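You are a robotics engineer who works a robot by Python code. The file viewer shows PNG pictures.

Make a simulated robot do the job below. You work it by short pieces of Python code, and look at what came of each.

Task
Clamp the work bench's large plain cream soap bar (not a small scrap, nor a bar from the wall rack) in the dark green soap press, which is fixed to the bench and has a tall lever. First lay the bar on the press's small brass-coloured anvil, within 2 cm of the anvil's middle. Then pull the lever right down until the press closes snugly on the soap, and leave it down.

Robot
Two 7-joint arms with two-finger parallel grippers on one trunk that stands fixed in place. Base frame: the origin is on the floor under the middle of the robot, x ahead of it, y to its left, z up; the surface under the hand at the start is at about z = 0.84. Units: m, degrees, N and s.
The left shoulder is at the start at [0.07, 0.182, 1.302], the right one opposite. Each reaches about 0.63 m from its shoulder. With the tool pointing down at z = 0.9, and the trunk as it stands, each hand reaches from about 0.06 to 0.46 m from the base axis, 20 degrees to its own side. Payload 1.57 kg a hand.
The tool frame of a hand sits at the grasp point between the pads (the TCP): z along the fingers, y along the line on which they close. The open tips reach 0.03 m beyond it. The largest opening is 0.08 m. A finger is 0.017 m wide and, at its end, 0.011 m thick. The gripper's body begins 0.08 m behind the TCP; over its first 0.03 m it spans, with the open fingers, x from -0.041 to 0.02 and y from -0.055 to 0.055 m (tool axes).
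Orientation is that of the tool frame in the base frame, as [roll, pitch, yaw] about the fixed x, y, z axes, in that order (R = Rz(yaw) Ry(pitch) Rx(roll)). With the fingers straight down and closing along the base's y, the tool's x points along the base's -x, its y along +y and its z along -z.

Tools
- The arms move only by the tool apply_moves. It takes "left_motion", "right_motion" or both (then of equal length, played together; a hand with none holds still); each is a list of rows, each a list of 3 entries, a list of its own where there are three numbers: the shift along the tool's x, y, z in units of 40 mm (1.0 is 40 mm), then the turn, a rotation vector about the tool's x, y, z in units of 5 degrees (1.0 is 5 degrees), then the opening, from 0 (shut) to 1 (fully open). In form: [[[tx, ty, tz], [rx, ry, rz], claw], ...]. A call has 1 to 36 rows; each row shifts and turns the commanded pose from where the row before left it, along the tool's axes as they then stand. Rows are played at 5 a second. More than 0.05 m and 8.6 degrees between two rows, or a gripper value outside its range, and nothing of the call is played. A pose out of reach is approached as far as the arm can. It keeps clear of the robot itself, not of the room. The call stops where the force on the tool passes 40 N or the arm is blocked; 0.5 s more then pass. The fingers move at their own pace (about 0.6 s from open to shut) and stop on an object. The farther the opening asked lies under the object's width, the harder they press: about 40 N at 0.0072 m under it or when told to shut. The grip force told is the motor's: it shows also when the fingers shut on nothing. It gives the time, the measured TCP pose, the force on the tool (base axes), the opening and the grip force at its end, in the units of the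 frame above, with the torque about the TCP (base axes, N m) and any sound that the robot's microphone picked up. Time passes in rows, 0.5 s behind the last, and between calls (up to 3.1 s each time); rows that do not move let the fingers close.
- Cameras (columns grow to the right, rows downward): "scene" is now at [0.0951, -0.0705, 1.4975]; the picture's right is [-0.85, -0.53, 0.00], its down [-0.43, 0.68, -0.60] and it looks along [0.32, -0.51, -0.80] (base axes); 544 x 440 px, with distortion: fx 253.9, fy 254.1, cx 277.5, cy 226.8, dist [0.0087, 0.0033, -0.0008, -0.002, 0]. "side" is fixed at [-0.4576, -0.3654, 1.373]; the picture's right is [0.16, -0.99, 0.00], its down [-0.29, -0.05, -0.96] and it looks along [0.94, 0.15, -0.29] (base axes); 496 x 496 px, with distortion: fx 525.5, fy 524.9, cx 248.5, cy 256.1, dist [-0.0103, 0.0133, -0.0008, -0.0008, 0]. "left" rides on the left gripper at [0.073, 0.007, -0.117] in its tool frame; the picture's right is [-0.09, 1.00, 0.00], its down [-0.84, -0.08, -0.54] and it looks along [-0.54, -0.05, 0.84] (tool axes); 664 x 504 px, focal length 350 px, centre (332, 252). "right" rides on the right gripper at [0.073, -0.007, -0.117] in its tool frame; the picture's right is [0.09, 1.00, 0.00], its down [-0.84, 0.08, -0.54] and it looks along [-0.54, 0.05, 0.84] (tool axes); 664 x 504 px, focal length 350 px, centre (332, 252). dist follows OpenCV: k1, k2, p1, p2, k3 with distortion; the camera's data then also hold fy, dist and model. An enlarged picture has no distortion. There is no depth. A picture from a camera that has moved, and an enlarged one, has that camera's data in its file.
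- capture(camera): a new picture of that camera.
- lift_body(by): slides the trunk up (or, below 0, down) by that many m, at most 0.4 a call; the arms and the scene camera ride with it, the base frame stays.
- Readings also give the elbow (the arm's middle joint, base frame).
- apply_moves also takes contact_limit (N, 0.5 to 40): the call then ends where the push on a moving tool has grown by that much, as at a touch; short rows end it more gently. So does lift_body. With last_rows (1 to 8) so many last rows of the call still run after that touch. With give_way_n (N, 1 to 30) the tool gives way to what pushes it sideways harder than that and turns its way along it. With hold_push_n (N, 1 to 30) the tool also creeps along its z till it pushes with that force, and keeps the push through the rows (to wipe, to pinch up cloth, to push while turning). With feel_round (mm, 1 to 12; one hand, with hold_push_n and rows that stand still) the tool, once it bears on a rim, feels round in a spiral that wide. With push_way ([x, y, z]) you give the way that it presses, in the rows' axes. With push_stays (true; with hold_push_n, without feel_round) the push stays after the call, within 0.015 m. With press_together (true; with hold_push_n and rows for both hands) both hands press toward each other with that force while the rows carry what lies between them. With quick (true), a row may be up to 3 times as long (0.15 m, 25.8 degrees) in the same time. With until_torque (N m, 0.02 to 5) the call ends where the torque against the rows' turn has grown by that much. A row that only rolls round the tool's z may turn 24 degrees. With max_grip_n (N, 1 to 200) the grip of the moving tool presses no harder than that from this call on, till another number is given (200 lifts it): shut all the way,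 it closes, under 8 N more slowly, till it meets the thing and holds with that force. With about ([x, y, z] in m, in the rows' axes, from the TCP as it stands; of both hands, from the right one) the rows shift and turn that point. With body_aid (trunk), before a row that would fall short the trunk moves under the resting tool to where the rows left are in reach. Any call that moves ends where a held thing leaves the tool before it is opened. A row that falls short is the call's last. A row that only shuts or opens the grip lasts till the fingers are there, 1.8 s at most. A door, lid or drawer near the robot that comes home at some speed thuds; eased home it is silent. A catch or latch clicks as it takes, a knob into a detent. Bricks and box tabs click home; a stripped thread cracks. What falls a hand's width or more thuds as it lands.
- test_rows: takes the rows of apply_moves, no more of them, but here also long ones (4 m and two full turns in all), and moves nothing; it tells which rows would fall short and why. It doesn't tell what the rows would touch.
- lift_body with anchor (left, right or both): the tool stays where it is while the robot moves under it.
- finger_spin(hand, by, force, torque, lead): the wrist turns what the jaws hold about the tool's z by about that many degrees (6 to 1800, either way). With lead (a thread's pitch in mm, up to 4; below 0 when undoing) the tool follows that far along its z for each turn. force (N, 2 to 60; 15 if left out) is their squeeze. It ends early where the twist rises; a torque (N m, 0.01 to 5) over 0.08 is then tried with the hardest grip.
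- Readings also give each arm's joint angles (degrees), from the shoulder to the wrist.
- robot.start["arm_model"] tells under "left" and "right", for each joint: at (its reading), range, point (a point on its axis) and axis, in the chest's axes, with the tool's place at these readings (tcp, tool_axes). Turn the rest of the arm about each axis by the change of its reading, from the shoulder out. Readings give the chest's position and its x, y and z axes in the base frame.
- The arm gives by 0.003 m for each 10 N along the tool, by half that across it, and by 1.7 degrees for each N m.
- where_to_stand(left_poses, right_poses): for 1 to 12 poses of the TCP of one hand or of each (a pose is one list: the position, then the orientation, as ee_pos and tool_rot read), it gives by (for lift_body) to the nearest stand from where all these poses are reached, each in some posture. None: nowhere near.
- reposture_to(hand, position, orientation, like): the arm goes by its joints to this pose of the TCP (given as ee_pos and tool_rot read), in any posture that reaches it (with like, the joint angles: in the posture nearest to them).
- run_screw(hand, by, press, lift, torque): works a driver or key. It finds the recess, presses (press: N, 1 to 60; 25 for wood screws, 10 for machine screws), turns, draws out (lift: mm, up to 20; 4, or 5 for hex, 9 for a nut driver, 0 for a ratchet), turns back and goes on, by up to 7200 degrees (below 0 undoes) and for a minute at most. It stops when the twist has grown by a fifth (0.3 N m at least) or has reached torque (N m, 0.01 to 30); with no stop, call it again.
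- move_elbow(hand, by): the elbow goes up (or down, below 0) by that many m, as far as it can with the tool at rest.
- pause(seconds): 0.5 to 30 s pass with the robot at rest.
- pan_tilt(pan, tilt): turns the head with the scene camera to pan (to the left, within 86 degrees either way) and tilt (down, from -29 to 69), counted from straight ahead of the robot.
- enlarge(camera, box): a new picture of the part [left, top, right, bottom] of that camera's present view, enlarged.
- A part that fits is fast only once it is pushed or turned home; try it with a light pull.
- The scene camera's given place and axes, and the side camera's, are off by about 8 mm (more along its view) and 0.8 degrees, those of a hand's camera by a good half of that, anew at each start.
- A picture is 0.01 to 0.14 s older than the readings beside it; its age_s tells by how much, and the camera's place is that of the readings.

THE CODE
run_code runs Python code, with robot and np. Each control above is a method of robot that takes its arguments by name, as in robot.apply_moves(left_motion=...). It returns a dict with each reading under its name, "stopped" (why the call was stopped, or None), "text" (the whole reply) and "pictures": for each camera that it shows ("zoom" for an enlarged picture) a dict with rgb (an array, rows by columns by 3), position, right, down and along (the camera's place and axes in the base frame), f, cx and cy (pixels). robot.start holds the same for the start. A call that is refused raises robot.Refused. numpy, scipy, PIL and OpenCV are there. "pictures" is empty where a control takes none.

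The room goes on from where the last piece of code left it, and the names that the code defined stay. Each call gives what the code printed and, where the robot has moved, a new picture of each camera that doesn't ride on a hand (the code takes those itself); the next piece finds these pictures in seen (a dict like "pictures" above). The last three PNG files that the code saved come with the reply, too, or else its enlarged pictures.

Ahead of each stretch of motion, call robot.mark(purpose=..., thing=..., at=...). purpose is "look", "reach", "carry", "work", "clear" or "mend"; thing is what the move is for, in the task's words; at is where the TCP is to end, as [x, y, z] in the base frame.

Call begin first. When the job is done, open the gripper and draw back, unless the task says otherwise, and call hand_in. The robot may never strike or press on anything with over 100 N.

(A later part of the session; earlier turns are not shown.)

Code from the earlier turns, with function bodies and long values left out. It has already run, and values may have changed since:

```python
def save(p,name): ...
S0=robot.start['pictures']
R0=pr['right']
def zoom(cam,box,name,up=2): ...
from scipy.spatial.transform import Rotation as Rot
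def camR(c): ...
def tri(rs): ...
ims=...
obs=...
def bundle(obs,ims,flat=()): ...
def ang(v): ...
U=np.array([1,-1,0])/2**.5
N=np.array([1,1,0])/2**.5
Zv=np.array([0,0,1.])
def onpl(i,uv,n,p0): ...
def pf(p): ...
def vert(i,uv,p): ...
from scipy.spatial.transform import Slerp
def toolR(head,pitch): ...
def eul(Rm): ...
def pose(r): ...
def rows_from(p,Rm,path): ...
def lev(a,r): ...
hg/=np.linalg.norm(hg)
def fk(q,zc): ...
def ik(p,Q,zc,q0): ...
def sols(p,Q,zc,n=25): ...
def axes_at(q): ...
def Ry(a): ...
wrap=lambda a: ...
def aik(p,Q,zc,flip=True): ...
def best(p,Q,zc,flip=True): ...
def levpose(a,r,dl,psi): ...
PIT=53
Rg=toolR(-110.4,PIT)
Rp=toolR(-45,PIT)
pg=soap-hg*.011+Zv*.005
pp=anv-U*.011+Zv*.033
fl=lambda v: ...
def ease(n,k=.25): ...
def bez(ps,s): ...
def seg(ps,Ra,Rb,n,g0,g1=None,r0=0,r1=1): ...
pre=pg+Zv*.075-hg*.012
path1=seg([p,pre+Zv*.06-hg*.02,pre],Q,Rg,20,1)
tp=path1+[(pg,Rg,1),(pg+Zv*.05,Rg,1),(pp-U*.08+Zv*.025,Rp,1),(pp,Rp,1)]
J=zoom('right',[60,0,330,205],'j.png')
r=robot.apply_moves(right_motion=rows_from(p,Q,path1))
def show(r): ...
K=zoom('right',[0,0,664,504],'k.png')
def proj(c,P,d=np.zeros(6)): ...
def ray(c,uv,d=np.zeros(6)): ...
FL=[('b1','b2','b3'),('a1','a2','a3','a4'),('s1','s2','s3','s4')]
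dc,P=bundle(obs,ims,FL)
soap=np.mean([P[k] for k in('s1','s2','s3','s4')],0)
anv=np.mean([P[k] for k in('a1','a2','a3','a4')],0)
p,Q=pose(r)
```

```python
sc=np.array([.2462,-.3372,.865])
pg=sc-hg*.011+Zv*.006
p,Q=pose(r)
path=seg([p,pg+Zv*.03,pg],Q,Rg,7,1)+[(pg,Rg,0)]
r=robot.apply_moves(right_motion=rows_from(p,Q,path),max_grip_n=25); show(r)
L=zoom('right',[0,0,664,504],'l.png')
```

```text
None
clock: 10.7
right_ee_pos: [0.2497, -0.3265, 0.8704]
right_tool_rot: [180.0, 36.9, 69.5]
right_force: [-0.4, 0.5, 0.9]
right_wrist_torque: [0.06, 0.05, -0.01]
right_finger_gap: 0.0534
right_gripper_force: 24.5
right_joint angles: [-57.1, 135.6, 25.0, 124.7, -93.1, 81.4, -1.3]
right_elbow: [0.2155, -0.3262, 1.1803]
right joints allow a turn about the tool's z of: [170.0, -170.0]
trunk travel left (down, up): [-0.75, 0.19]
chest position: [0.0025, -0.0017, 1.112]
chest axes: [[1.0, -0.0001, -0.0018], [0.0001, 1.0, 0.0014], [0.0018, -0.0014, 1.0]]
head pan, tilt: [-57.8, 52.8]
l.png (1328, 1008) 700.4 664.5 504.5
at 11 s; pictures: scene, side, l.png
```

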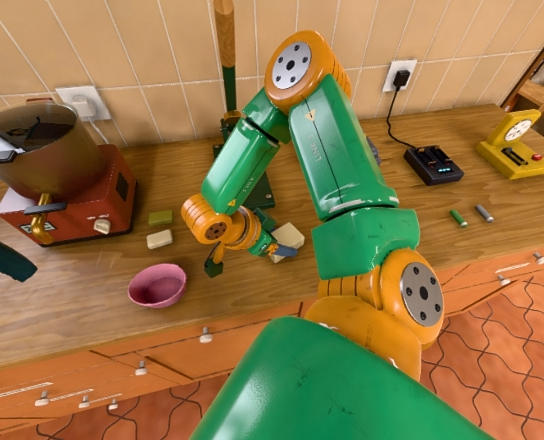

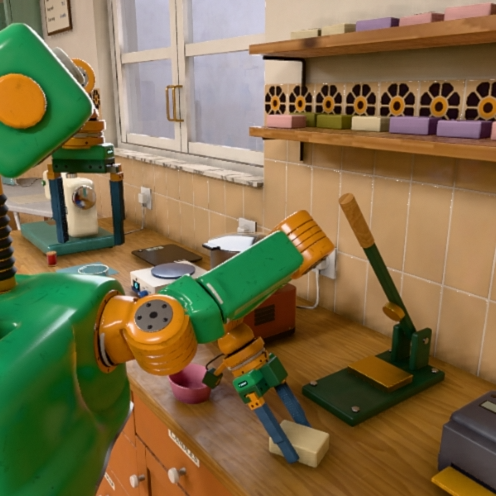

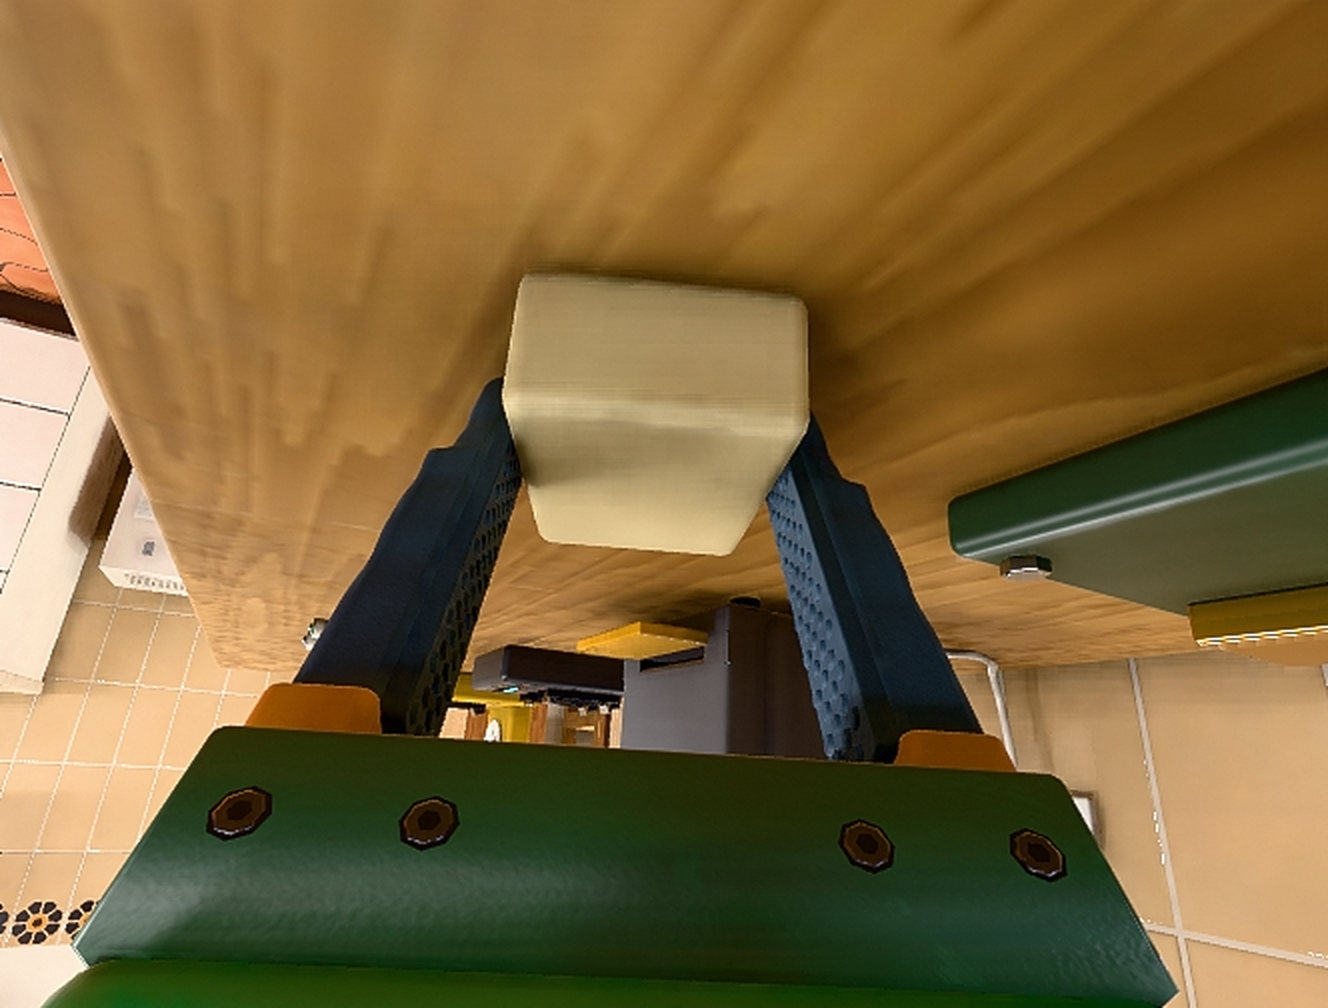

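```python
an=np.array([.459,-.473,.870])
pp=an-U*.011+Zv*.033
robot.mark(purpose='carry',thing='large plain cream soap bar',at=fl(pp))
p,Q=pose(r)
path=seg([p,p+Zv*.11,pp-U*.11+Zv*.03,pp-U*.008+Zv*.014],Q,Rp,16,0,r0=.08,r1=.92)
corn=np.array([Q.T@(sc+hg*a+np.cross(Zv,hg)*b-Zv*.028-p) for a in(-.04,.04) for b in(-.027,.027)])
ok=True
for a,b,_ in path:
    cs=np.array([pf(a+b@c) for c in corn]); print(round(cs[:,0].max(),3),round(cs[:,2].min(),3),round(best(a,b,1.112)[0]))
    if cs[:,0].max()>-.15 and cs[:,2].min()<.88: ok=False
rows=rows_from(p,Q,path); t=robot.test_rows(right_motion=rows)['text']; print(t,ok)
if ok and 'every row' in t:
    r=robot.apply_moves(right_motion=rows); show(r)
    M=zoom('right',[0,0,664,504],'m.png'); M2=zoom('side',[290,270,460,440],'m2.png')
```

```text
-0.204 0.844 10
-0.203 0.855 12
-0.197 0.87 15
-0.185 0.885 15
-0.171 0.896 14
-0.154 0.903 14
-0.135 0.906 16
-0.114 0.908 18
-0.093 0.906 21
-0.07 0.904 26
-0.047 0.9 29
-0.025 0.895 29
-0.003 0.89 28
0.015 0.887 24
0.027 0.885 21
0.034 0.884 20
every row is in reach True
None
clock: 14.8
right_ee_pos: [0.4434, -0.4591, 0.9176]
right_tool_rot: [-179.6, 37.1, 135.3]
right_force: [-0.7, -0.1, -1.2]
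right_wrist_torque: [0.01, 0.01, 0.0]
right_finger_gap: 0.0534
right_gripper_force: 24.7
right_joint angles: [-46.9, 121.1, 17.6, 85.9, -106.6, 44.0, -101.5]
right_elbow: [0.17, -0.3633, 1.1764]
right joints allow a turn about the tool's z of: [280.0, -70.0]
trunk travel left (down, up): [-0.75, 0.19]
chest position: [0.0026, -0.0043, 1.113]
chest axes: [[1.0, 0.0, -0.0026], [0.0, 1.0, 0.0023], [0.0026, -0.0023, 1.0]]
head pan, tilt: [-57.8, 52.8]
m.png (1328, 1008) 700.4 664.5 504.5
m2.png (992, 992) 3050.0 -240.1 -80.5
at 15 s; pictures: scene, side, m.png, m2.png
```

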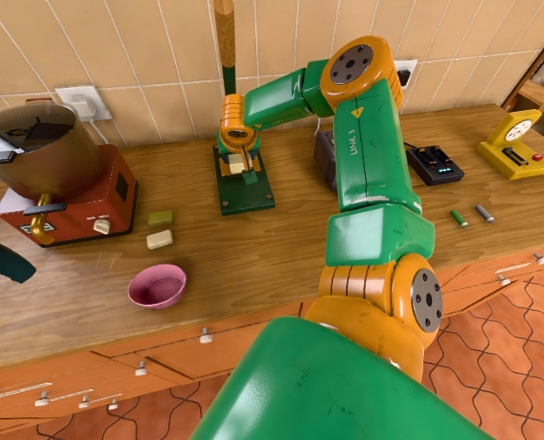

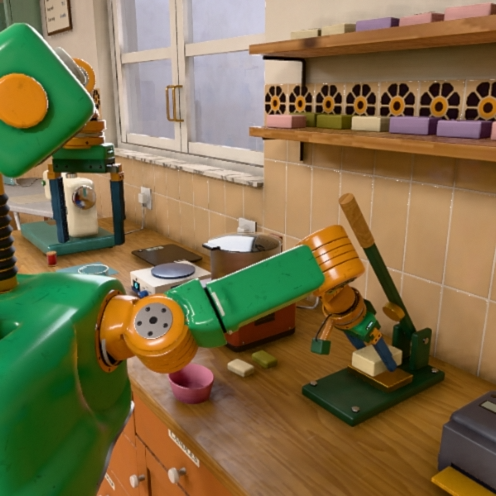

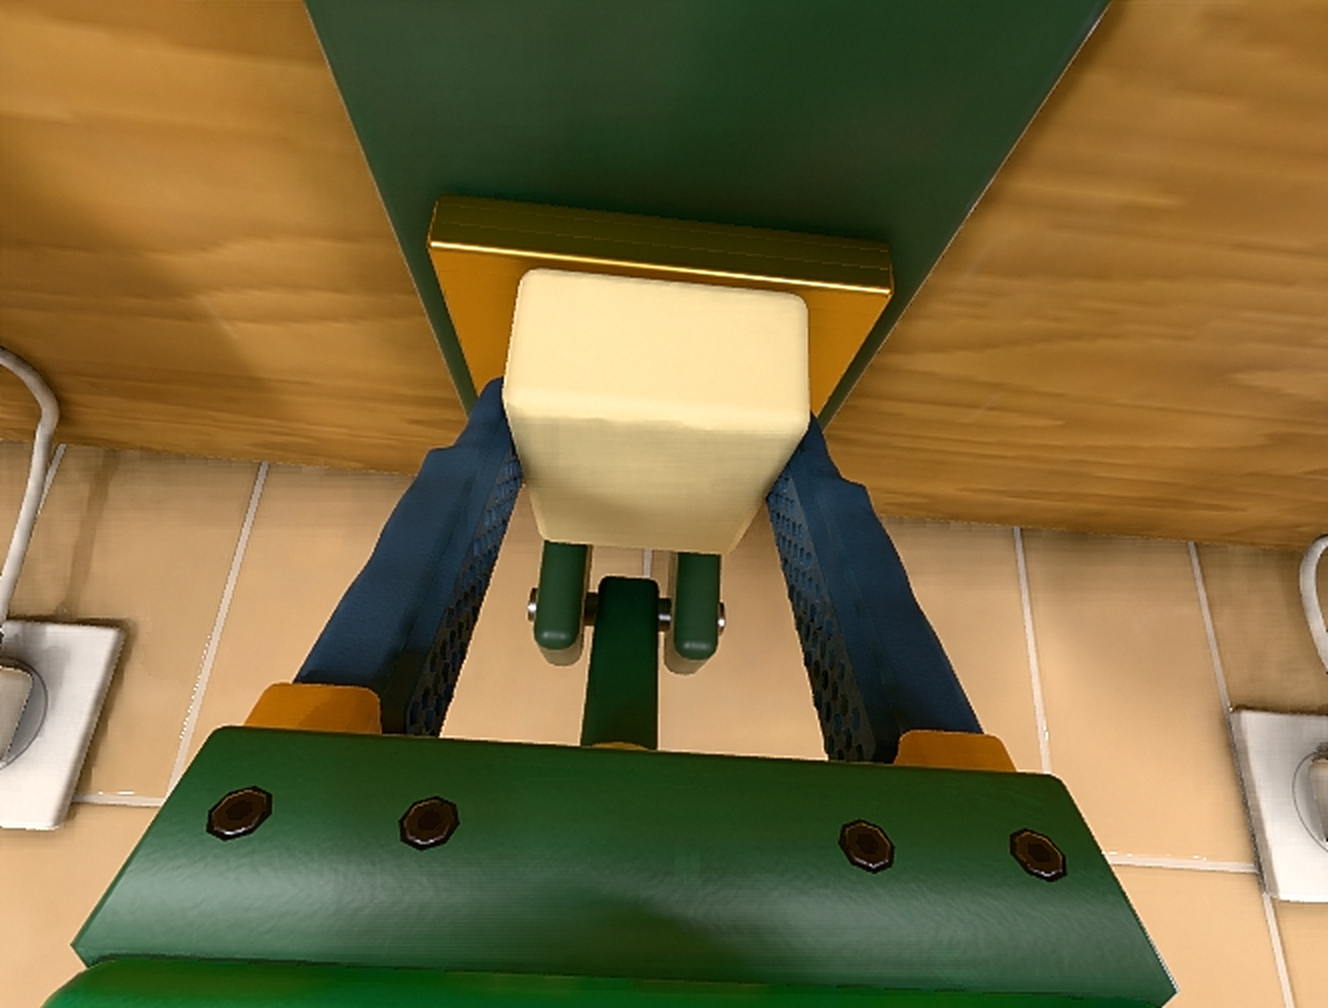

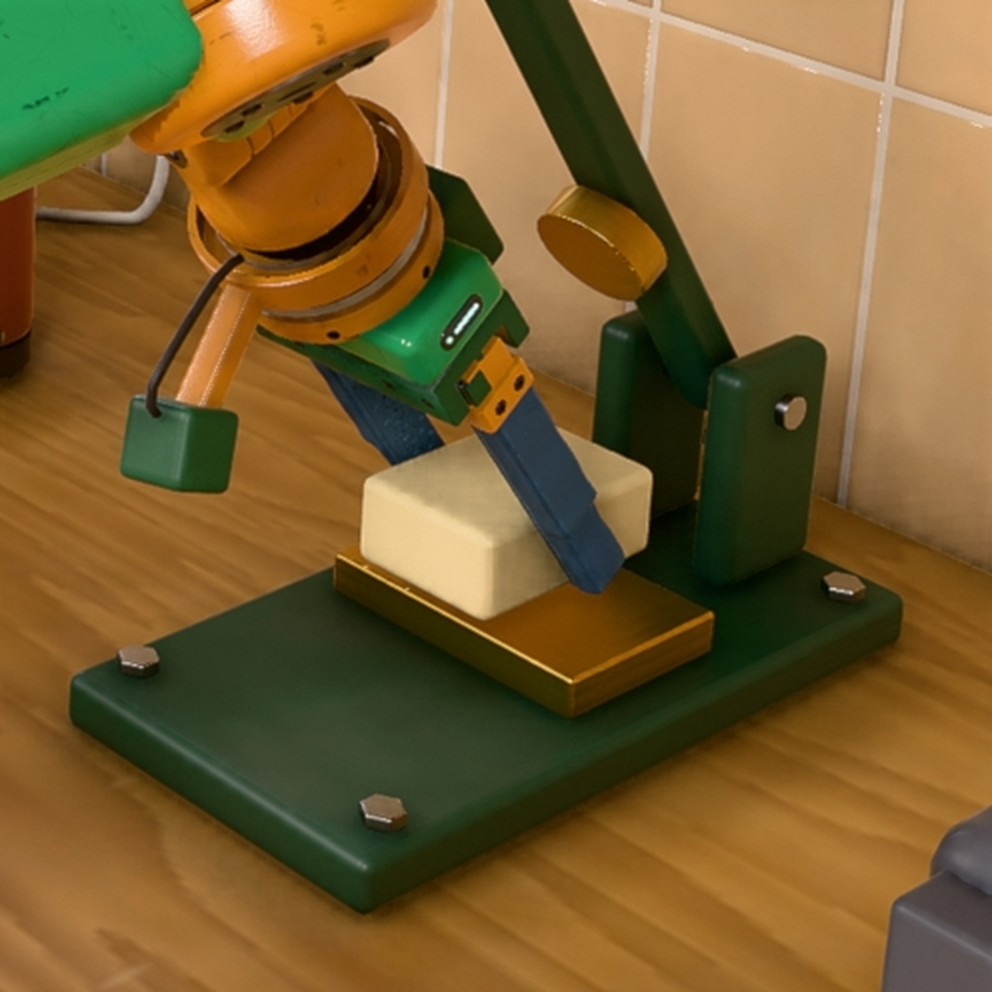

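```python
ims['M']=(M,'right'); ims['M2']=(M2,'side')
obs['a1']['M']=(892,292); obs['a2']['M']=(428,243)
obs['pin']={'A':(794,296),'C':(461,89),'B':(240,778),'M':(725,620)}
obs['pin2']={'H':(574,852),'M':(529,605)}
obs['h1']={'M':(811,425),'M2':(492,544)}; obs['h2']={'M':(501,401),'M2':(361,482)}; obs['h3']={'M':(731,558),'M2':(656,470)}
dc,P=bundle(obs,ims,FL)
anv=np.mean([P[k] for k in('a1','a2','a3','a4')],0); print(anv)
for k in('h1','h2','h3','pin','pin2','a1','a2'): print(k,pf(P[k]))
held=(P['h2']+P['h3'])/2; print('held centre',pf(held),'tcp',pf(pose(r)[0]))
```

```text
cost 58353.22493754677
left [-0.021 -0.017  0.043] [-6.0993 -5.1398  9.48  ]
right [-0.021   0.0308 -0.0146] [-1.906   4.144  10.7511]
scene [-0.0337 -0.0149  0.0378] [-1.302   2.0615  3.2309]
side [0.0114 0.0153 0.0759] [ 4.2929 -1.8595  2.9722]
b1 [ 0.3214 -0.3674  0.9492] [ 0.3388 -0.422   0.8624]
b2 [ 0.3854 -0.3149  0.9572] [ 0.4164 -0.3494  0.859 ]
b3 [ 0.4201 -0.5015  0.9593] [ 0.4981 -0.5786  0.8604]
a1 [ 0.3619 -0.3916  0.9854] [ 0.3958 -0.4545  0.894 ]
a2 [ 0.3478 -0.4038  0.9829] [ 0.4103 -0.4026  0.9158]
a3 [ 0.3838 -0.4524  0.9824] [ 0.4533 -0.53    0.8701]
a4 [ 0.4363 -0.4119  0.9843] [ 0.522  -0.4569  0.8701]
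s1 [ 0.224  -0.3213  0.9307] [ 0.2102 -0.3629  0.8667]
s2 [ 0.2515 -0.2594  0.9372] [ 0.2373 -0.2898  0.8655]
s3 [ 0.2853 -0.2781  0.9387] [ 0.2861 -0.3081  0.8659]
s4 [ 0.2609 -0.3392  0.9357] [ 0.2586 -0.3812  0.8668]
pin [ 0.4708 -0.4835  0.9787] [ 0.5156 -0.5492  0.9191]
pin2 [ 0.4761 -0.5476  0.9576] [ 0.5178 -0.5275  0.9197]
h1 [ 0.3792 -0.404   0.9825] [ 0.5139 -0.4654  0.8653]
h2 [ 0.3194 -0.3654  1.0151] [ 0.3752 -0.4111  0.9466]
h3 [ 0.4437 -0.4546  0.9727] [ 0.5438 -0.5192  0.8876]
[ 0.3825 -0.4149  0.9837]
h1 [-0.01    0.0054  0.9825]
h2 [-0.0796 -0.0096  1.0151]
h3 [0.0714 0.0152 0.9727]
pin [0.111  0.014  0.9787]
pin2 [ 0.16   -0.0276  0.9576]
a1 [-0.031   0.002   0.9854]
a2 [-0.0323 -0.0166  0.9829]
held centre [-0.0041  0.0028  0.9939] tcp [0.0744 0.0118 0.9176]
at 15 s; pictures: none, as the robot has not moved
```

```python
obs['a2']['M']=(892,292); obs['a1']['M']=(428,243)
obs['pin']['M']=(529,605); obs['pin2']['M']=(725,620)
obs['h1']={'M':(501,401),'M2':(492,544)}; obs['h2']={'M':(811,425),'M2':(361,482)}; obs['h3']={'M':(540,541),'M2':(656,470)}
dc,P=bundle(obs,ims,FL)
anv=np.mean([P[k] for k in('a1','a2','a3','a4')],0); print(anv)
for k in('h1','h2','h3','pin','pin2','a1','a2'): print(k,pf(P[k]))
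held=(P['h2']+P['h3'])/2; print('held centre',pf(held),'tcp',pf(pose(r)[0]))
```

```text
cost 45.30805133962108
left [-0.001   0.0008 -0.0063] [-0.168  -0.434   0.0299]
right [ 0.0028  0.0031 -0.0055] [0.2579 0.2667 0.1304]
scene [-0.0025 -0.0021  0.0025] [0.0291 0.7603 0.0711]
side [ 0.0014 -0.0019 -0.0004] [-0.0612  0.2239  0.3579]
b1 [ 0.3383 -0.4257  0.8627] [ 0.3388 -0.422   0.8624]
b2 [ 0.4123 -0.3523  0.8629] [ 0.4164 -0.3494  0.859 ]
b3 [ 0.4937 -0.5822  0.8629] [ 0.4981 -0.5786  0.8604]
a1 [ 0.4009 -0.484   0.8737] [ 0.4002 -0.4803  0.8737]
a2 [ 0.471  -0.415   0.8737] [ 0.4717 -0.4124  0.8704]
a3 [ 0.4487 -0.5327  0.8736] [ 0.4533 -0.53    0.8701]
a4 [ 0.5194 -0.463   0.8736] [ 0.522  -0.4569  0.8701]
s1 [ 0.2084 -0.3648  0.8678] [ 0.2102 -0.3629  0.8667]
s2 [ 0.2359 -0.291   0.867 ] [ 0.2373 -0.2898  0.8655]
s3 [ 0.2853 -0.3092  0.8667] [ 0.2861 -0.3081  0.8659]
s4 [ 0.2577 -0.3837  0.8676] [ 0.2586 -0.3812  0.8668]
pin [ 0.4988 -0.562   0.9219] [ 0.4999 -0.5596  0.922 ]
pin2 [ 0.5477 -0.5132  0.922 ] [ 0.5471 -0.5107  0.9169]
h1 [ 0.4074 -0.4584  0.9157] [ 0.4017 -0.4535  0.9183]
h2 [ 0.4439 -0.42    0.9158] [ 0.4252 -0.4145  0.9237]
h3 [ 0.4623 -0.5136  0.9163] [ 0.4553 -0.5082  0.9186]
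[ 0.46   -0.4737  0.8736]
h1 [-0.048  -0.0264  0.9157]
h2 [-0.0493  0.0266  0.9158]
h3 [ 0.0299 -0.0266  0.9163]
pin [ 0.0899 -0.035   0.9219]
pin2 [0.09   0.0341 0.922 ]
a1 [-0.0345 -0.0491  0.8737]
a2 [-0.0337  0.0493  0.8737]
held centre [-0.0097 -0.      0.9161] tcp [-0.022  -0.0014  0.9176]
at 15 s; pictures: none, as the robot has not moved
```

```python
p,Q=pose(r)
path=[(p+U*a-Zv*b,Q,0) for a,b in[(.004,.003),(.0075,.0065),(.009,.011),(.009,.0135),(.009,.0155),(.009,.017),(.009,.0185),(.009,.02)]]
r=robot.apply_moves(right_motion=rows_from(p,Q,path),contact_limit=4); show(r)
M3=zoom('side',[290,270,460,440],'m3.png')
```

```text
stopped in row 5 (right hand): the force on the tool changed by as much as was asked; the commanded pose now lies on the row's line, as far along as the tool got
clock: 16.4
right_ee_pos: [0.4501, -0.4655, 0.9051]
right_tool_rot: [-179.6, 37.1, 135.2]
right_force: [-0.1, -0.6, -0.3]
right_wrist_torque: [0.02, 0.04, 0.01]
right_finger_gap: 0.0534
right_gripper_force: 24.3
right_joint angles: [-52.4, 122.6, 18.9, 81.1, -104.9, 40.5, -102.4]
right_elbow: [0.1796, -0.3609, 1.168]
right joints allow a turn about the tool's z of: [280.0, -70.0]
trunk travel left (down, up): [-0.75, 0.19]
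chest position: [0.0023, -0.0042, 1.1129]
chest axes: [[1.0, 0.0, -0.0023], [0.0, 1.0, 0.0023], [0.0023, -0.0023, 1.0]]
head pan, tilt: [-57.8, 52.8]
stopped in row 5 (right hand): the force on the tool changed by as much as was asked; the commanded pose now lies on the row's line, as far along as the tool got
m3.png (992, 992) 3050.0 -240.1 -80.5
at 16 s; pictures: scene, side, m3.png
```

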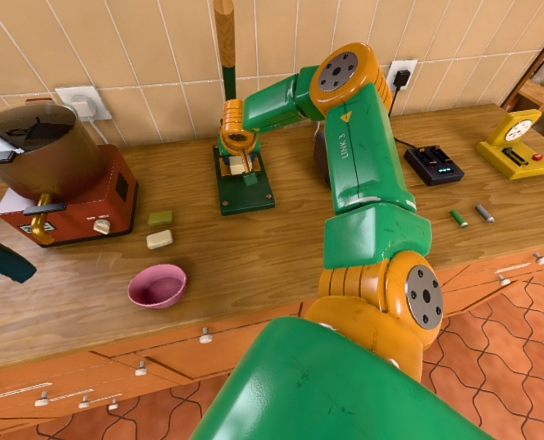

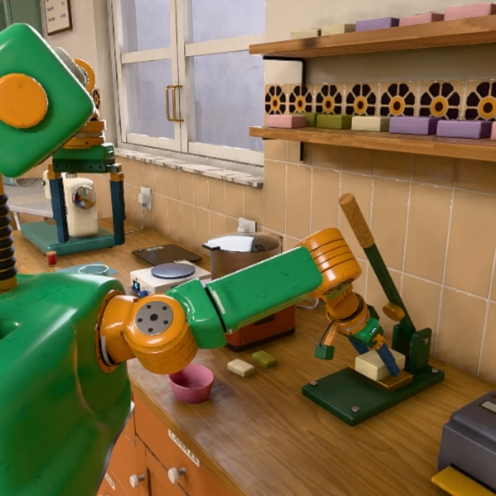

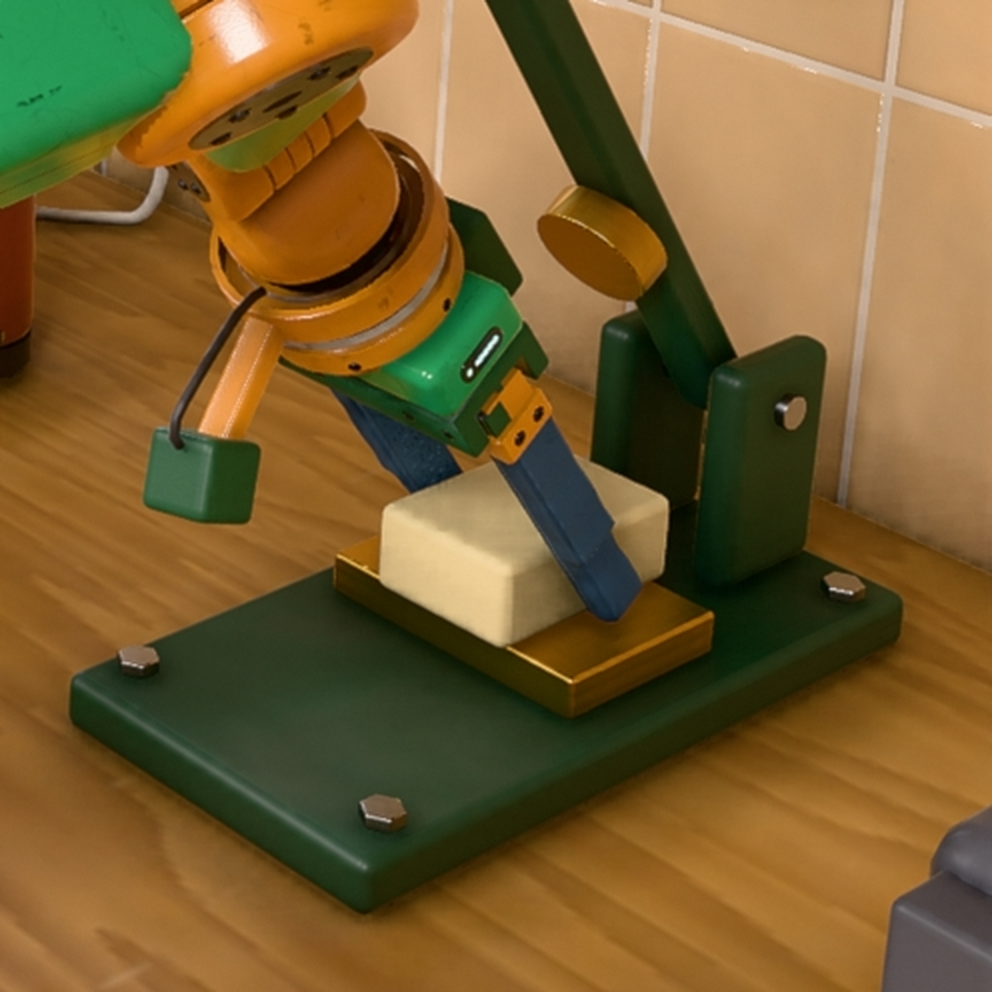

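```python
piv=(P['pin']+P['pin2'])/2; piv[2]-=.0007
for nm,i,uv in [('tip','G',(268,107)),('hbot','G',(393,368)),('die face','G',(531,781)),('hbot H','H',(130,872))]:
    q=pf(onpl(i,uv,N,piv)); dq=q-pf(piv); print(nm,q,np.hypot(dq[0],dq[2]),np.degrees(np.arctan2(dq[2],-dq[0])))
for zc in (1.113,1.14,1.16):
  for rr in (.3,.315):
    for dl in (55,60,65):
      print(zc,rr,dl,{psi:round(min(best(*levpose(a,rr,dl,psi),zc)[0] for a in (55,40,30,20,10,4,-1))) for psi in (65,70,75,80,85)})
for a in (55,45,35,25,15,5,-1):
    m,q,e=best(*levpose(a,.31,60,82),1.113); print(a,round(m),None if q is None else (q.round(0),pf(e)))
Sx=zoom('side',[330,100,496,266],'sx.png'); Sy=zoom('scene',[180,0,400,178],'sy.png')
print('printer',[pf(tri([ray(S0['scene'],a,dc['scene']),ray(R0,b,dc['right'])])) for a,b in[((328,241),(117,33)),((322,212),(62,80))]])
```

```text
tip [-0.1151 -0.0005  1.2179] 0.36059916369685596 55.34478090444472
hbot [-0.0575 -0.0005  1.1344] 0.2592356260990545 55.33134814505452
die face [ 0.021  -0.0005  0.9842] 0.09340363040077133 42.40829263760401
hbot H [-0.0489 -0.0005  1.12  ] 0.2424764971888409 55.07164766324872
1.113 0.3 55 {65: -99, 70: -99, 75: 10, 80: 11, 85: 11}
1.113 0.3 60 {65: -99, 70: -99, 75: -99, 80: 15, 85: 15}
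1.113 0.3 65 {65: -99, 70: -99, 75: -99, 80: 17, 85: 18}
1.113 0.315 55 {65: -99, 70: -99, 75: 6, 80: 7, 85: 7}
1.113 0.315 60 {65: -99, 70: -99, 75: -99, 80: 11, 85: 12}
1.113 0.315 65 {65: -99, 70: -99, 75: -99, 80: 14, 85: 15}
1.14 0.3 55 {65: -99, 70: 11, 75: 13, 80: 13, 85: 13}
1.14 0.3 60 {65: -99, 70: -99, 75: 18, 80: 19, 85: 19}
1.14 0.3 65 {65: -99, 70: -99, 75: -99, 80: 21, 85: 22}
1.14 0.315 55 {65: -99, 70: 7, 75: 9, 80: 9, 85: 9}
1.14 0.315 60 {65: -99, 70: -99, 75: 14, 80: 15, 85: 15}
1.14 0.315 65 {65: -99, 70: -99, 75: 17, 80: 18, 85: 19}
1.16 0.3 55 {65: -99, 70: 14, 75: 15, 80: 15, 85: 9}
1.16 0.3 60 {65: -99, 70: 11, 75: 20, 80: 21, 85: 7}
1.16 0.3 65 {65: -99, 70: -99, 75: 21, 80: 25, 85: 16}
1.16 0.315 55 {65: 8, 70: 10, 75: 10, 80: -6, 85: 9}
1.16 0.315 60 {65: -99, 70: 15, 75: 16, 80: 16, 85: 3}
1.16 0.315 65 {65: -99, 70: -99, 75: 20, 80: 22, 85: 9}
55 32 (array([  -8.,  114.,   13.,   46.,  -18.,   83., -104.]), array([-0.3169, -0.1847,  1.2037]))
45 44 (array([ 86., 103., -55.,  86., -50.,  71., -90.]), array([-0.3475, -0.2439,  1.1282]))
35 30 (array([126., 117., -90., 110., -63.,  65., -90.]), array([-0.3825, -0.2606,  1.0655]))
25 15 (array([  96.,  132.,  -90.,  125.,  -45.,   36., -121.]), array([-0.4471, -0.2865,  1.0984]))
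15 13 (array([  5., 133., -78., 131.,  78.,  62., 106.]), array([-0.3632, -0.1989,  1.2463]))
5 19 (array([-43., 123., -55., 125.,  93.,  94.,  80.]), array([-0.2871, -0.149 ,  1.1801]))
-1 27 (array([-36., 106., -53., 117.,  87.,  83.,  71.]), array([-0.3032, -0.1963,  1.1403]))
sx.png (992, 992) 3127.2 -484.9 932.3
sy.png (1088, 884) 1258.2 481.1 1117.7
printer [array([-0.1606, -0.2272,  0.8613]), array([-0.0647, -0.2377,  0.8833])]
at 16 s; pictures: sx.png, sy.png
```

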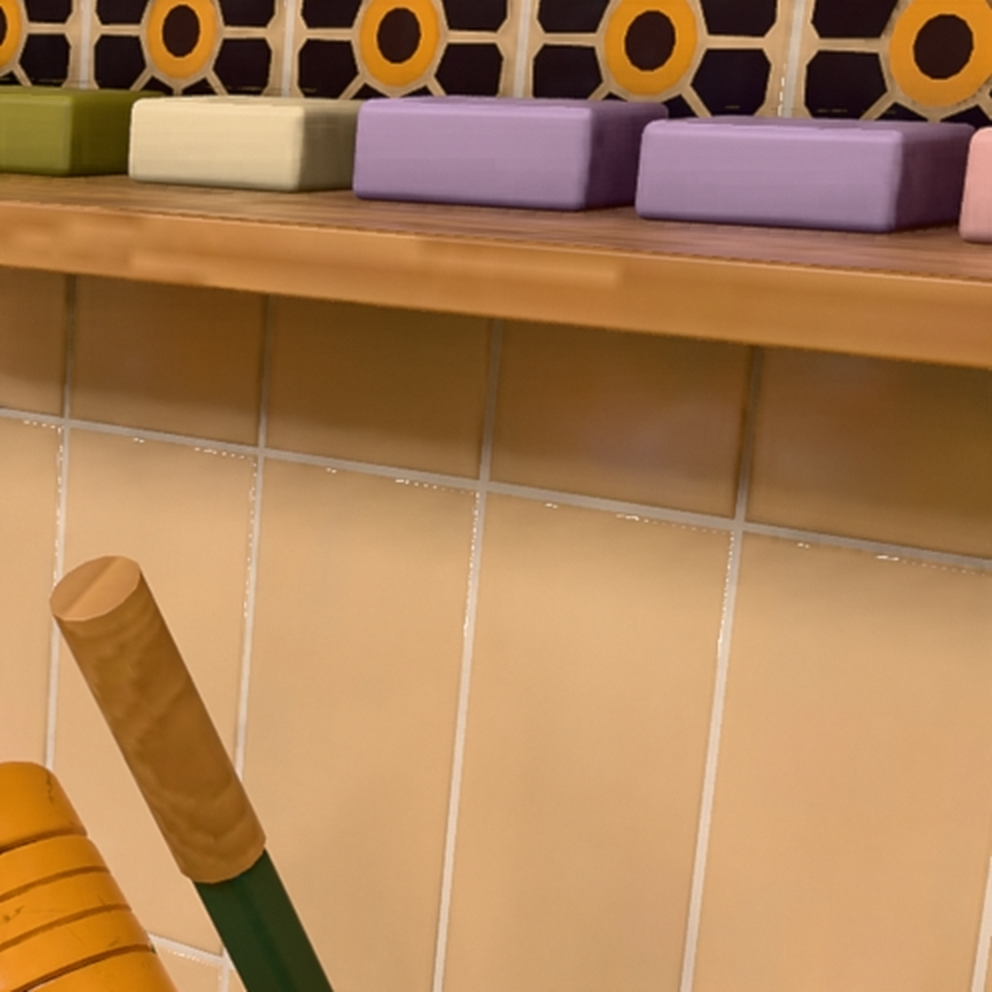

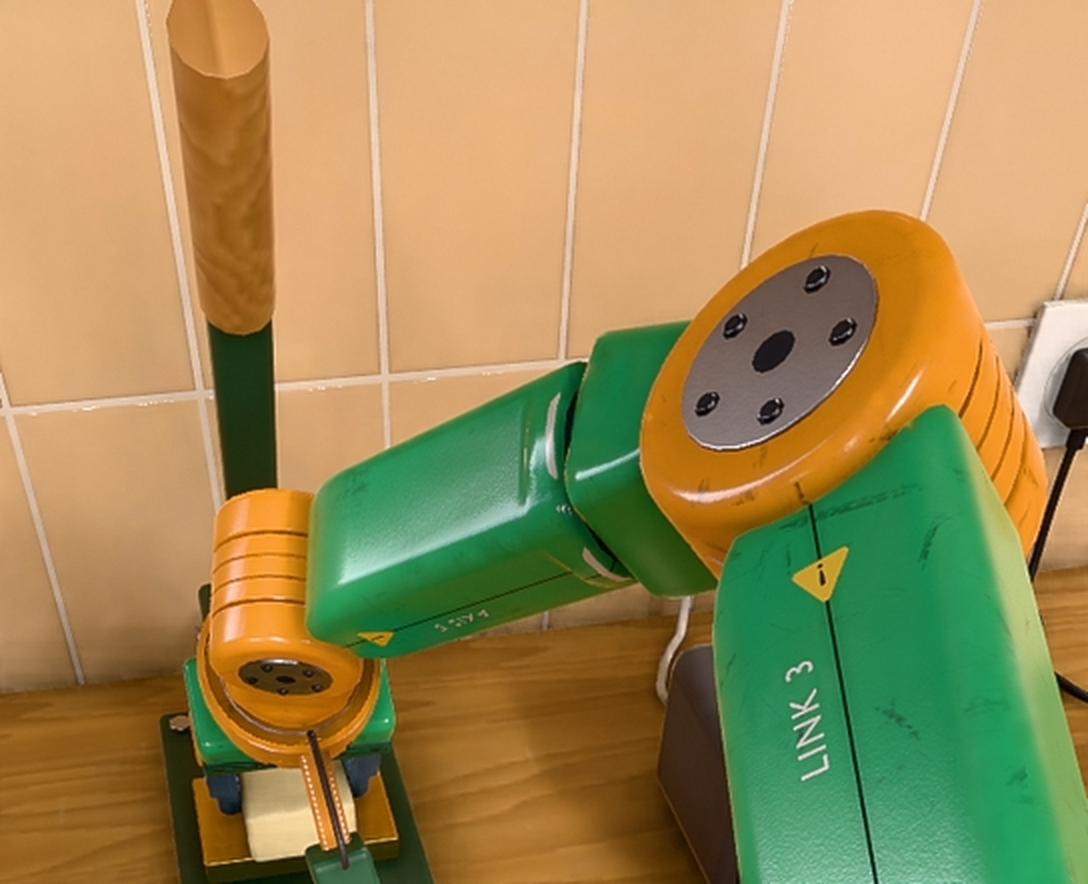

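```python
A0=55.3
p,Q=pose(r)
def pb(u,n,z): return anv*[1,1,0]+U*u+N*n+Zv*z
def sidepath(rr,dl,psi,n=20):
    g,Rl=levpose(A0,rr,dl,psi); pre=g-Rl[:,2]*.06
    return seg([p,p-Q[:,2]*.1-U*.04,pb(-.2,-.12,1.13),pre],Q,Rl,n,1,r0=.15,r1=.95),g,Rl
for rr,dl,psi in[(.31,60,80),(.31,60,85),(.31,65,85),(.31,70,90),(.3,55,78),(.31,65,78)]:
    pa,g,Rl=sidepath(rr,dl,psi)
    tp=pa+[(g,Rl,1)]+[(*levpose(a,rr,dl,psi),0) for a in np.linspace(A0,-1,14)[1:]]
    print(rr,dl,psi,robot.test_rows(right_motion=rows_from(p,Q,tp))['text'])
for pa_,pb_ in[(60,60),(62,70),(60,50)]:
    Rl=toolR(-45,pa_); g=lev(A0,.31)
    tp=seg([p,p-Q[:,2]*.3,g],Q,Rl,12,1)+[(lev(a,.31),toolR(-45,pb_+(pa_-pb_)*a/55),0) for a in np.linspace(A0,-1,14)[1:]]
    print('front',pa_,pb_,robot.test_rows(right_motion=rows_from(p,Q,tp))['text'])
```

```text
0.31 60 80 right hand would fall short: row 19, 20 (row 19: the arm is stretched; short by 0.01 m and 0.0 degrees; another posture of the arm reaches the last pose; with body_aid the robot looks for a place from which the rows are in reach)
0.31 60 85 every row is in reach
0.31 65 85 every row is in reach
0.31 70 90 every row is in reach
0.3 55 78 right hand would fall short: row 19, 20 (row 19: the arm is stretched; short by 0.009 m and 0.0 degrees; another posture of the arm reaches the last pose; with body_aid the robot looks for a place from which the rows are in reach)
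0.31 65 78 right hand would fall short: row 17, 18, 19, 20, 21 (row 17: the arm is stretched; short by 0.009 m and 3.0 degrees; another posture of the arm reaches the last pose; with body_aid the robot looks for a place from which the rows are in reach)
front 60 60 right hand would fall short: row 24 (row 24: joint 4 at its end (1 is at the shoulder); short by 0.011 m and 0.0 degrees; the last pose is in reach with the trunk moved by -0.05 m; with body_aid the robot looks for a place from which the rows are in reach)
front 62 70 every row is in reach
front 60 50 right hand would fall short: row 22, 23, 24, 25 (row 22: joint 4 at its end (1 is at the shoulder); short by 0.021 m and 1.0 degrees; the last pose is in reach with the trunk moved by 0.1 m; with body_aid the robot looks for a place from which the rows are in reach)
at 16 s; pictures: scene, side
```

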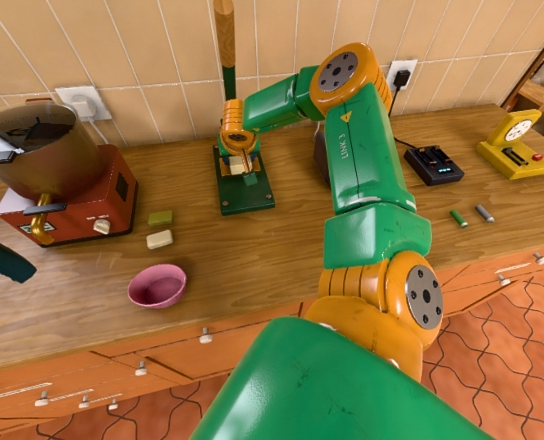

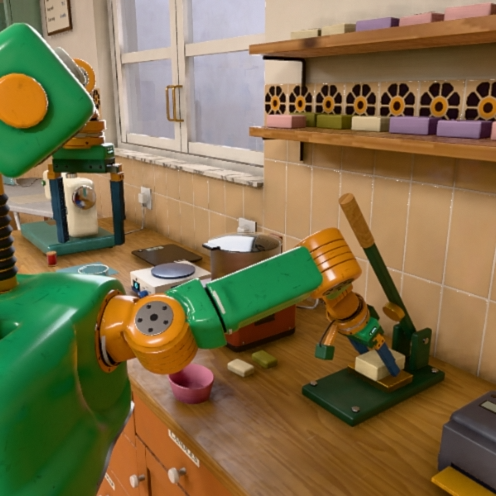

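```python
RR,DL,PSI=.31,60,83
g,Rl=levpose(A0,RR,DL,PSI); outw=(lev(A0,1)-piv)
pre=g-Rl[:,2]*.05+outw*.008
hand=[([0,s*.048,z],.012) for s in(-1,1) for z in(.022,0,-.03,-.06)]+[([x,y,z],.003) for x in(-.041,0,.02) for y in(-.055,0,.055) for z in(-.08,-.11)]+[([0,0,z],.052) for z in(-.13,-.17,-.21)]+[([.078,-.007,-.13],.028)]
def dseg(x,a,b): t=np.clip((x-a)@(b-a)/((b-a)@(b-a)),0,1); return np.linalg.norm(x-a-t*(b-a))
die=pb(.027,0,.99)
def clear(a,b):
    pts=[(a+b@c,rad) for c,rad in hand]
    d1=min(min(dseg(x,piv,lev(A0,.36))-.014,np.linalg.norm(x-die)-.023)-rad for x,rad in pts)
    d2=min(np.linalg.norm(np.maximum(np.abs(pf(x)-[0,0,.8875])-[.04,.027,.014],0))-rad for x,rad in pts)
    return round(d1,3),round(d2,3)
path=seg([p,p-Q[:,2]*.11-U*.02,pb(-.2,-.09,1.11),pre],Q,Rl,21,1,r0=.15,r1=.97)
path=[(p,Q,1)]+path
for a,b,_ in path: print(pf(a),clear(a,b),round(np.linalg.norm(a-b[:,2]*.21-[.0705,-.1833,1.113]),3))
tp=path+[(g,Rl,1)]+[(*levpose(a,RR,DL,PSI),0) for a in np.linspace(A0,-2,13)[1:]]
print(robot.test_rows(right_motion=rows_from(p,Q,tp))['text'])
rows=rows_from(p,Q,path); print(max(np.linalg.norm(x[0]) for x in rows)*.04,max(np.linalg.norm(x[1]) for x in rows)*5)
```

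```text
[-0.0128 -0.0012  0.9051] (np.float64(0.029), np.float64(0.008)) 0.351
[-0.0165 -0.0012  0.9089] (np.float64(0.033), np.float64(0.008)) 0.347
[-0.0231 -0.0015  0.9156] (np.float64(0.036), np.float64(0.007)) 0.34
[-0.0326 -0.0025  0.9255] (np.float64(0.038), np.float64(0.007)) 0.329
[-0.0449 -0.0047  0.9388] (np.float64(0.04), np.float64(0.013)) 0.316
[-0.0598 -0.0084  0.9554] (np.float64(0.039), np.float64(0.029)) 0.305
[-0.0743 -0.0131  0.9724] (np.float64(0.034), np.float64(0.049)) 0.301
[-0.088  -0.0186  0.9898] (np.float64(0.028), np.float64(0.069)) 0.299
[-0.1006 -0.0245  1.0074] (np.float64(0.019), np.float64(0.089)) 0.3
[-0.1121 -0.0306  1.0253] (np.float64(0.02), np.float64(0.109)) 0.304
[-0.1221 -0.0367  1.0434] (np.float64(0.027), np.float64(0.129)) 0.31
[-0.1303 -0.0424  1.0616] (np.float64(0.039), np.float64(0.149)) 0.319
[-0.1365 -0.0475  1.0798] (np.float64(0.036), np.float64(0.167)) 0.329
[-0.1405 -0.0517  1.0981] (np.float64(0.031), np.float64(0.185)) 0.34
[-0.1419 -0.0549  1.1162] (np.float64(0.022), np.float64(0.201)) 0.352
[-0.1407 -0.0566  1.1343] (np.float64(0.011), np.float64(0.217)) 0.365
[-0.1364 -0.0567  1.1522] (np.float64(0.001), np.float64(0.231)) 0.377
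[-0.1289 -0.0549  1.1698] (np.float64(-0.002), np.float64(0.245)) 0.39
[-0.1201 -0.0518  1.184 ] (np.float64(0.006), np.float64(0.256)) 0.399
[-0.1118 -0.0483  1.1947] (np.float64(0.016), np.float64(0.265)) 0.407
[-0.1051 -0.0453  1.2021] (np.float64(0.023), np.float64(0.27)) 0.414
[-0.101  -0.0434  1.2062] (np.float64(0.028), np.float64(0.272)) 0.418
every row is in reach
0.02280804701225045 7.110178967504865
at 16 s; pictures: scene, side
```

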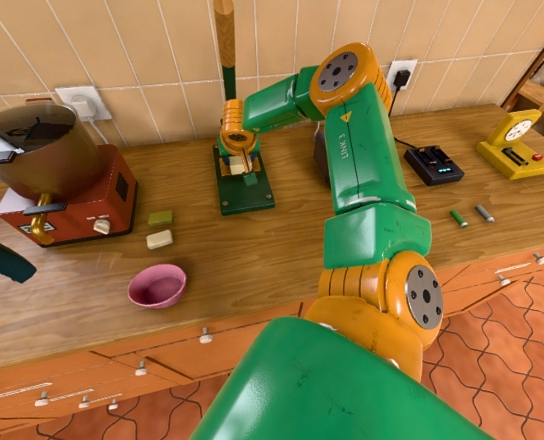

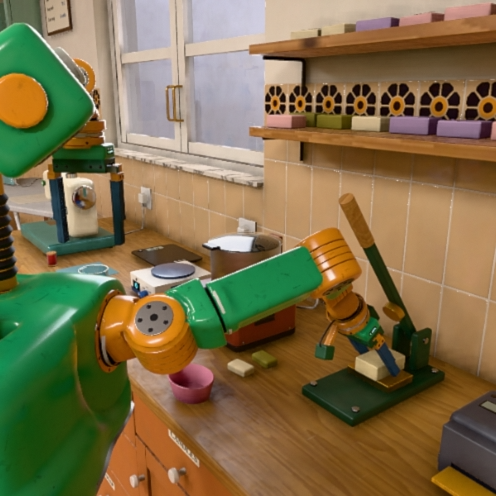

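```python
from scipy.optimize import minimize
RR,DL,PSI=.31,58,85
g,Rl=levpose(A0,RR,DL,PSI)
pre=g-Rl[:,2]*.042+outw*.006
HC=np.array([c for c,_ in hand]);HR=np.array([c for _,c in hand])
def cl(a,b):
    X=a+HC@b.T; t=np.clip((X-piv)@outw,0,.36); return (np.minimum(np.linalg.norm(X-piv-np.outer(t,outw),axis=1)-.014,np.linalg.norm(X-die,axis=1)-.023)-HR).min()
mk=lambda x: seg([p,p-Q[:,2]*.07-U*.03,pb(*x[:3]),pb(*x[3:6]),pre],Q,Rl,21,1,r0=.15,r1=1)
def cost(x):
    pa=mk(x); c=np.array([cl(a,b) for a,b,_ in pa]); w=np.array([np.linalg.norm(a-b[:,2]*.21-[.0705,-.1833,1.113]) for a,b,_ in pa])
    dd=np.linalg.norm(np.diff([a for a,_,_ in pa],axis=0),axis=1)
    return (np.maximum(.035-c,0)**2).sum()*300+(np.maximum(w-.405,0)**2).sum()*600+(dd**2).sum()*20
s=minimize(cost,[-.18,-.06,1.03,-.14,-.12,1.15],method='BFGS'); print(s.x)
path=mk(s.x)
for a,b,_ in path: print(pf(a),np.array(clear(a,b)),round(np.linalg.norm(a-b[:,2]*.21-[.0705,-.1833,1.113]),3))
tp=path+[(g,Rl,1)]+[(*levpose(a,RR,DL,PSI),0) for a in np.linspace(A0,-2,15)[1:]]
print(robot.test_rows(right_motion=rows_from(p,Q,tp))['text'])
rows=rows_from(p,Q,path); print(max(np.linalg.norm(x[0]) for x in rows)*.04,max(np.linalg.norm(x[1]) for x in rows)*5)
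```

```text
[-0.1449  0.0309  0.9892 -0.1434 -0.2508  1.0888]
[-0.0169 -0.0011  0.9082] [0.034 0.008] 0.346
[-0.024  -0.0009  0.9137] [0.037 0.008] 0.339
[-0.0342 -0.0006  0.9212] [0.041 0.008] 0.328
[-0.0469 -0.0005  0.9308] [0.046 0.011] 0.316
[-0.0616 -0.0017  0.9423] [0.048 0.02 ] 0.304
[-0.0752 -0.0052  0.9539] [0.044 0.033] 0.298
[-0.0875 -0.0113  0.966 ] [0.043 0.05 ] 0.294
[-0.0983 -0.0203  0.9787] [0.034 0.068] 0.293
[-0.1076 -0.0321  0.9924] [0.035 0.086] 0.295
[-0.1153 -0.046   1.0072] [0.044 0.105] 0.301
[-0.1212 -0.0615  1.0232] [0.061 0.124] 0.312
[-0.1253 -0.0773  1.0405] [0.062 0.144] 0.326
[-0.1275 -0.0922  1.0592] [0.059 0.163] 0.343
[-0.1279 -0.1043  1.0793] [0.059 0.181] 0.361
[-0.1263 -0.1116  1.1007] [0.058 0.198] 0.378
[-0.1228 -0.1119  1.1235] [0.054 0.214] 0.392
[-0.1175 -0.1024  1.1473] [0.046 0.228] 0.403
[-0.1117 -0.0853  1.1676] [0.034 0.24 ] 0.407
[-0.1065 -0.0654  1.1835] [0.026 0.251] 0.407
[-0.1025 -0.0476  1.1947] [0.023 0.26 ] 0.407
[-0.1001 -0.0359  1.2011] [0.025 0.266] 0.406
every row is in reach
0.027083003619758995 6.894054978110393
at 16 s; pictures: scene, side
```

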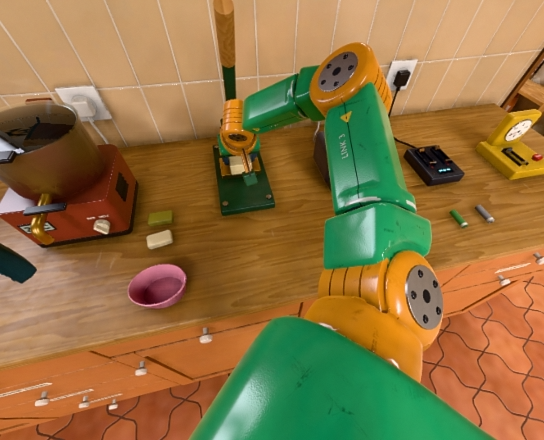

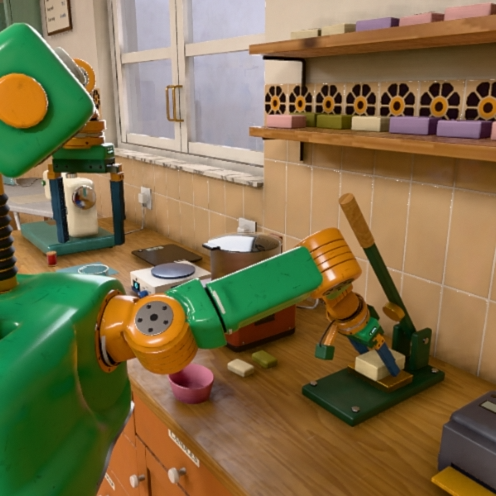

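```python
robot.mark(purpose='clear',thing='large plain cream soap bar',at=fl(p))
r=robot.apply_moves(right_motion=[[[0,0,0],[0,0,0],1]]); print(r['stopped'],r['right_finger_gap'],r['right_ee_pos'])
if r['right_finger_gap']>.075:
    robot.mark(purpose='reach',thing='lever of the soap press',at=fl(g))
    r=robot.apply_moves(right_motion=rows_from(*pose(r),path)); show(r)
    O=zoom('right',[0,0,664,504],'o.png'); O2=zoom('side',[290,290,460,460],'o2.png'); O3=zoom('scene',[150,0,370,178],'o3.png')
```

```text
None 0.0798 [0.4496, -0.4654, 0.9055]
None
clock: 21.6
right_ee_pos: [0.3645, -0.4294, 1.2009]
right_tool_rot: [130.0, -42.1, 89.9]
right_force: [-0.6, 0.2, -0.2]
right_wrist_torque: [0.03, 0.02, 0.02]
right_finger_gap: 0.0798
right_gripper_force: 0.0
right_joint angles: [4.8, 116.3, 5.2, 44.3, -21.1, 87.6, -99.7]
right_elbow: [0.0829, -0.3767, 1.2107]
right joints allow a turn about the tool's z of: [300.0, -80.0]
trunk travel left (down, up): [-0.75, 0.19]
chest position: [0.0026, -0.0026, 1.1123]
chest axes: [[1.0, 0.0, -0.0017], [0.0, 1.0, 0.0022], [0.0017, -0.0022, 1.0]]
head pan, tilt: [-57.8, 52.8]
o.png (1328, 1008) 700.4 664.5 504.5
o2.png (992, 992) 3050.0 -240.3 -196.9
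o3.png (1088, 884) 1260.2 629.1 1118.3
at 22 s; pictures: scene, side, o.png, o2.png, o3.png
```

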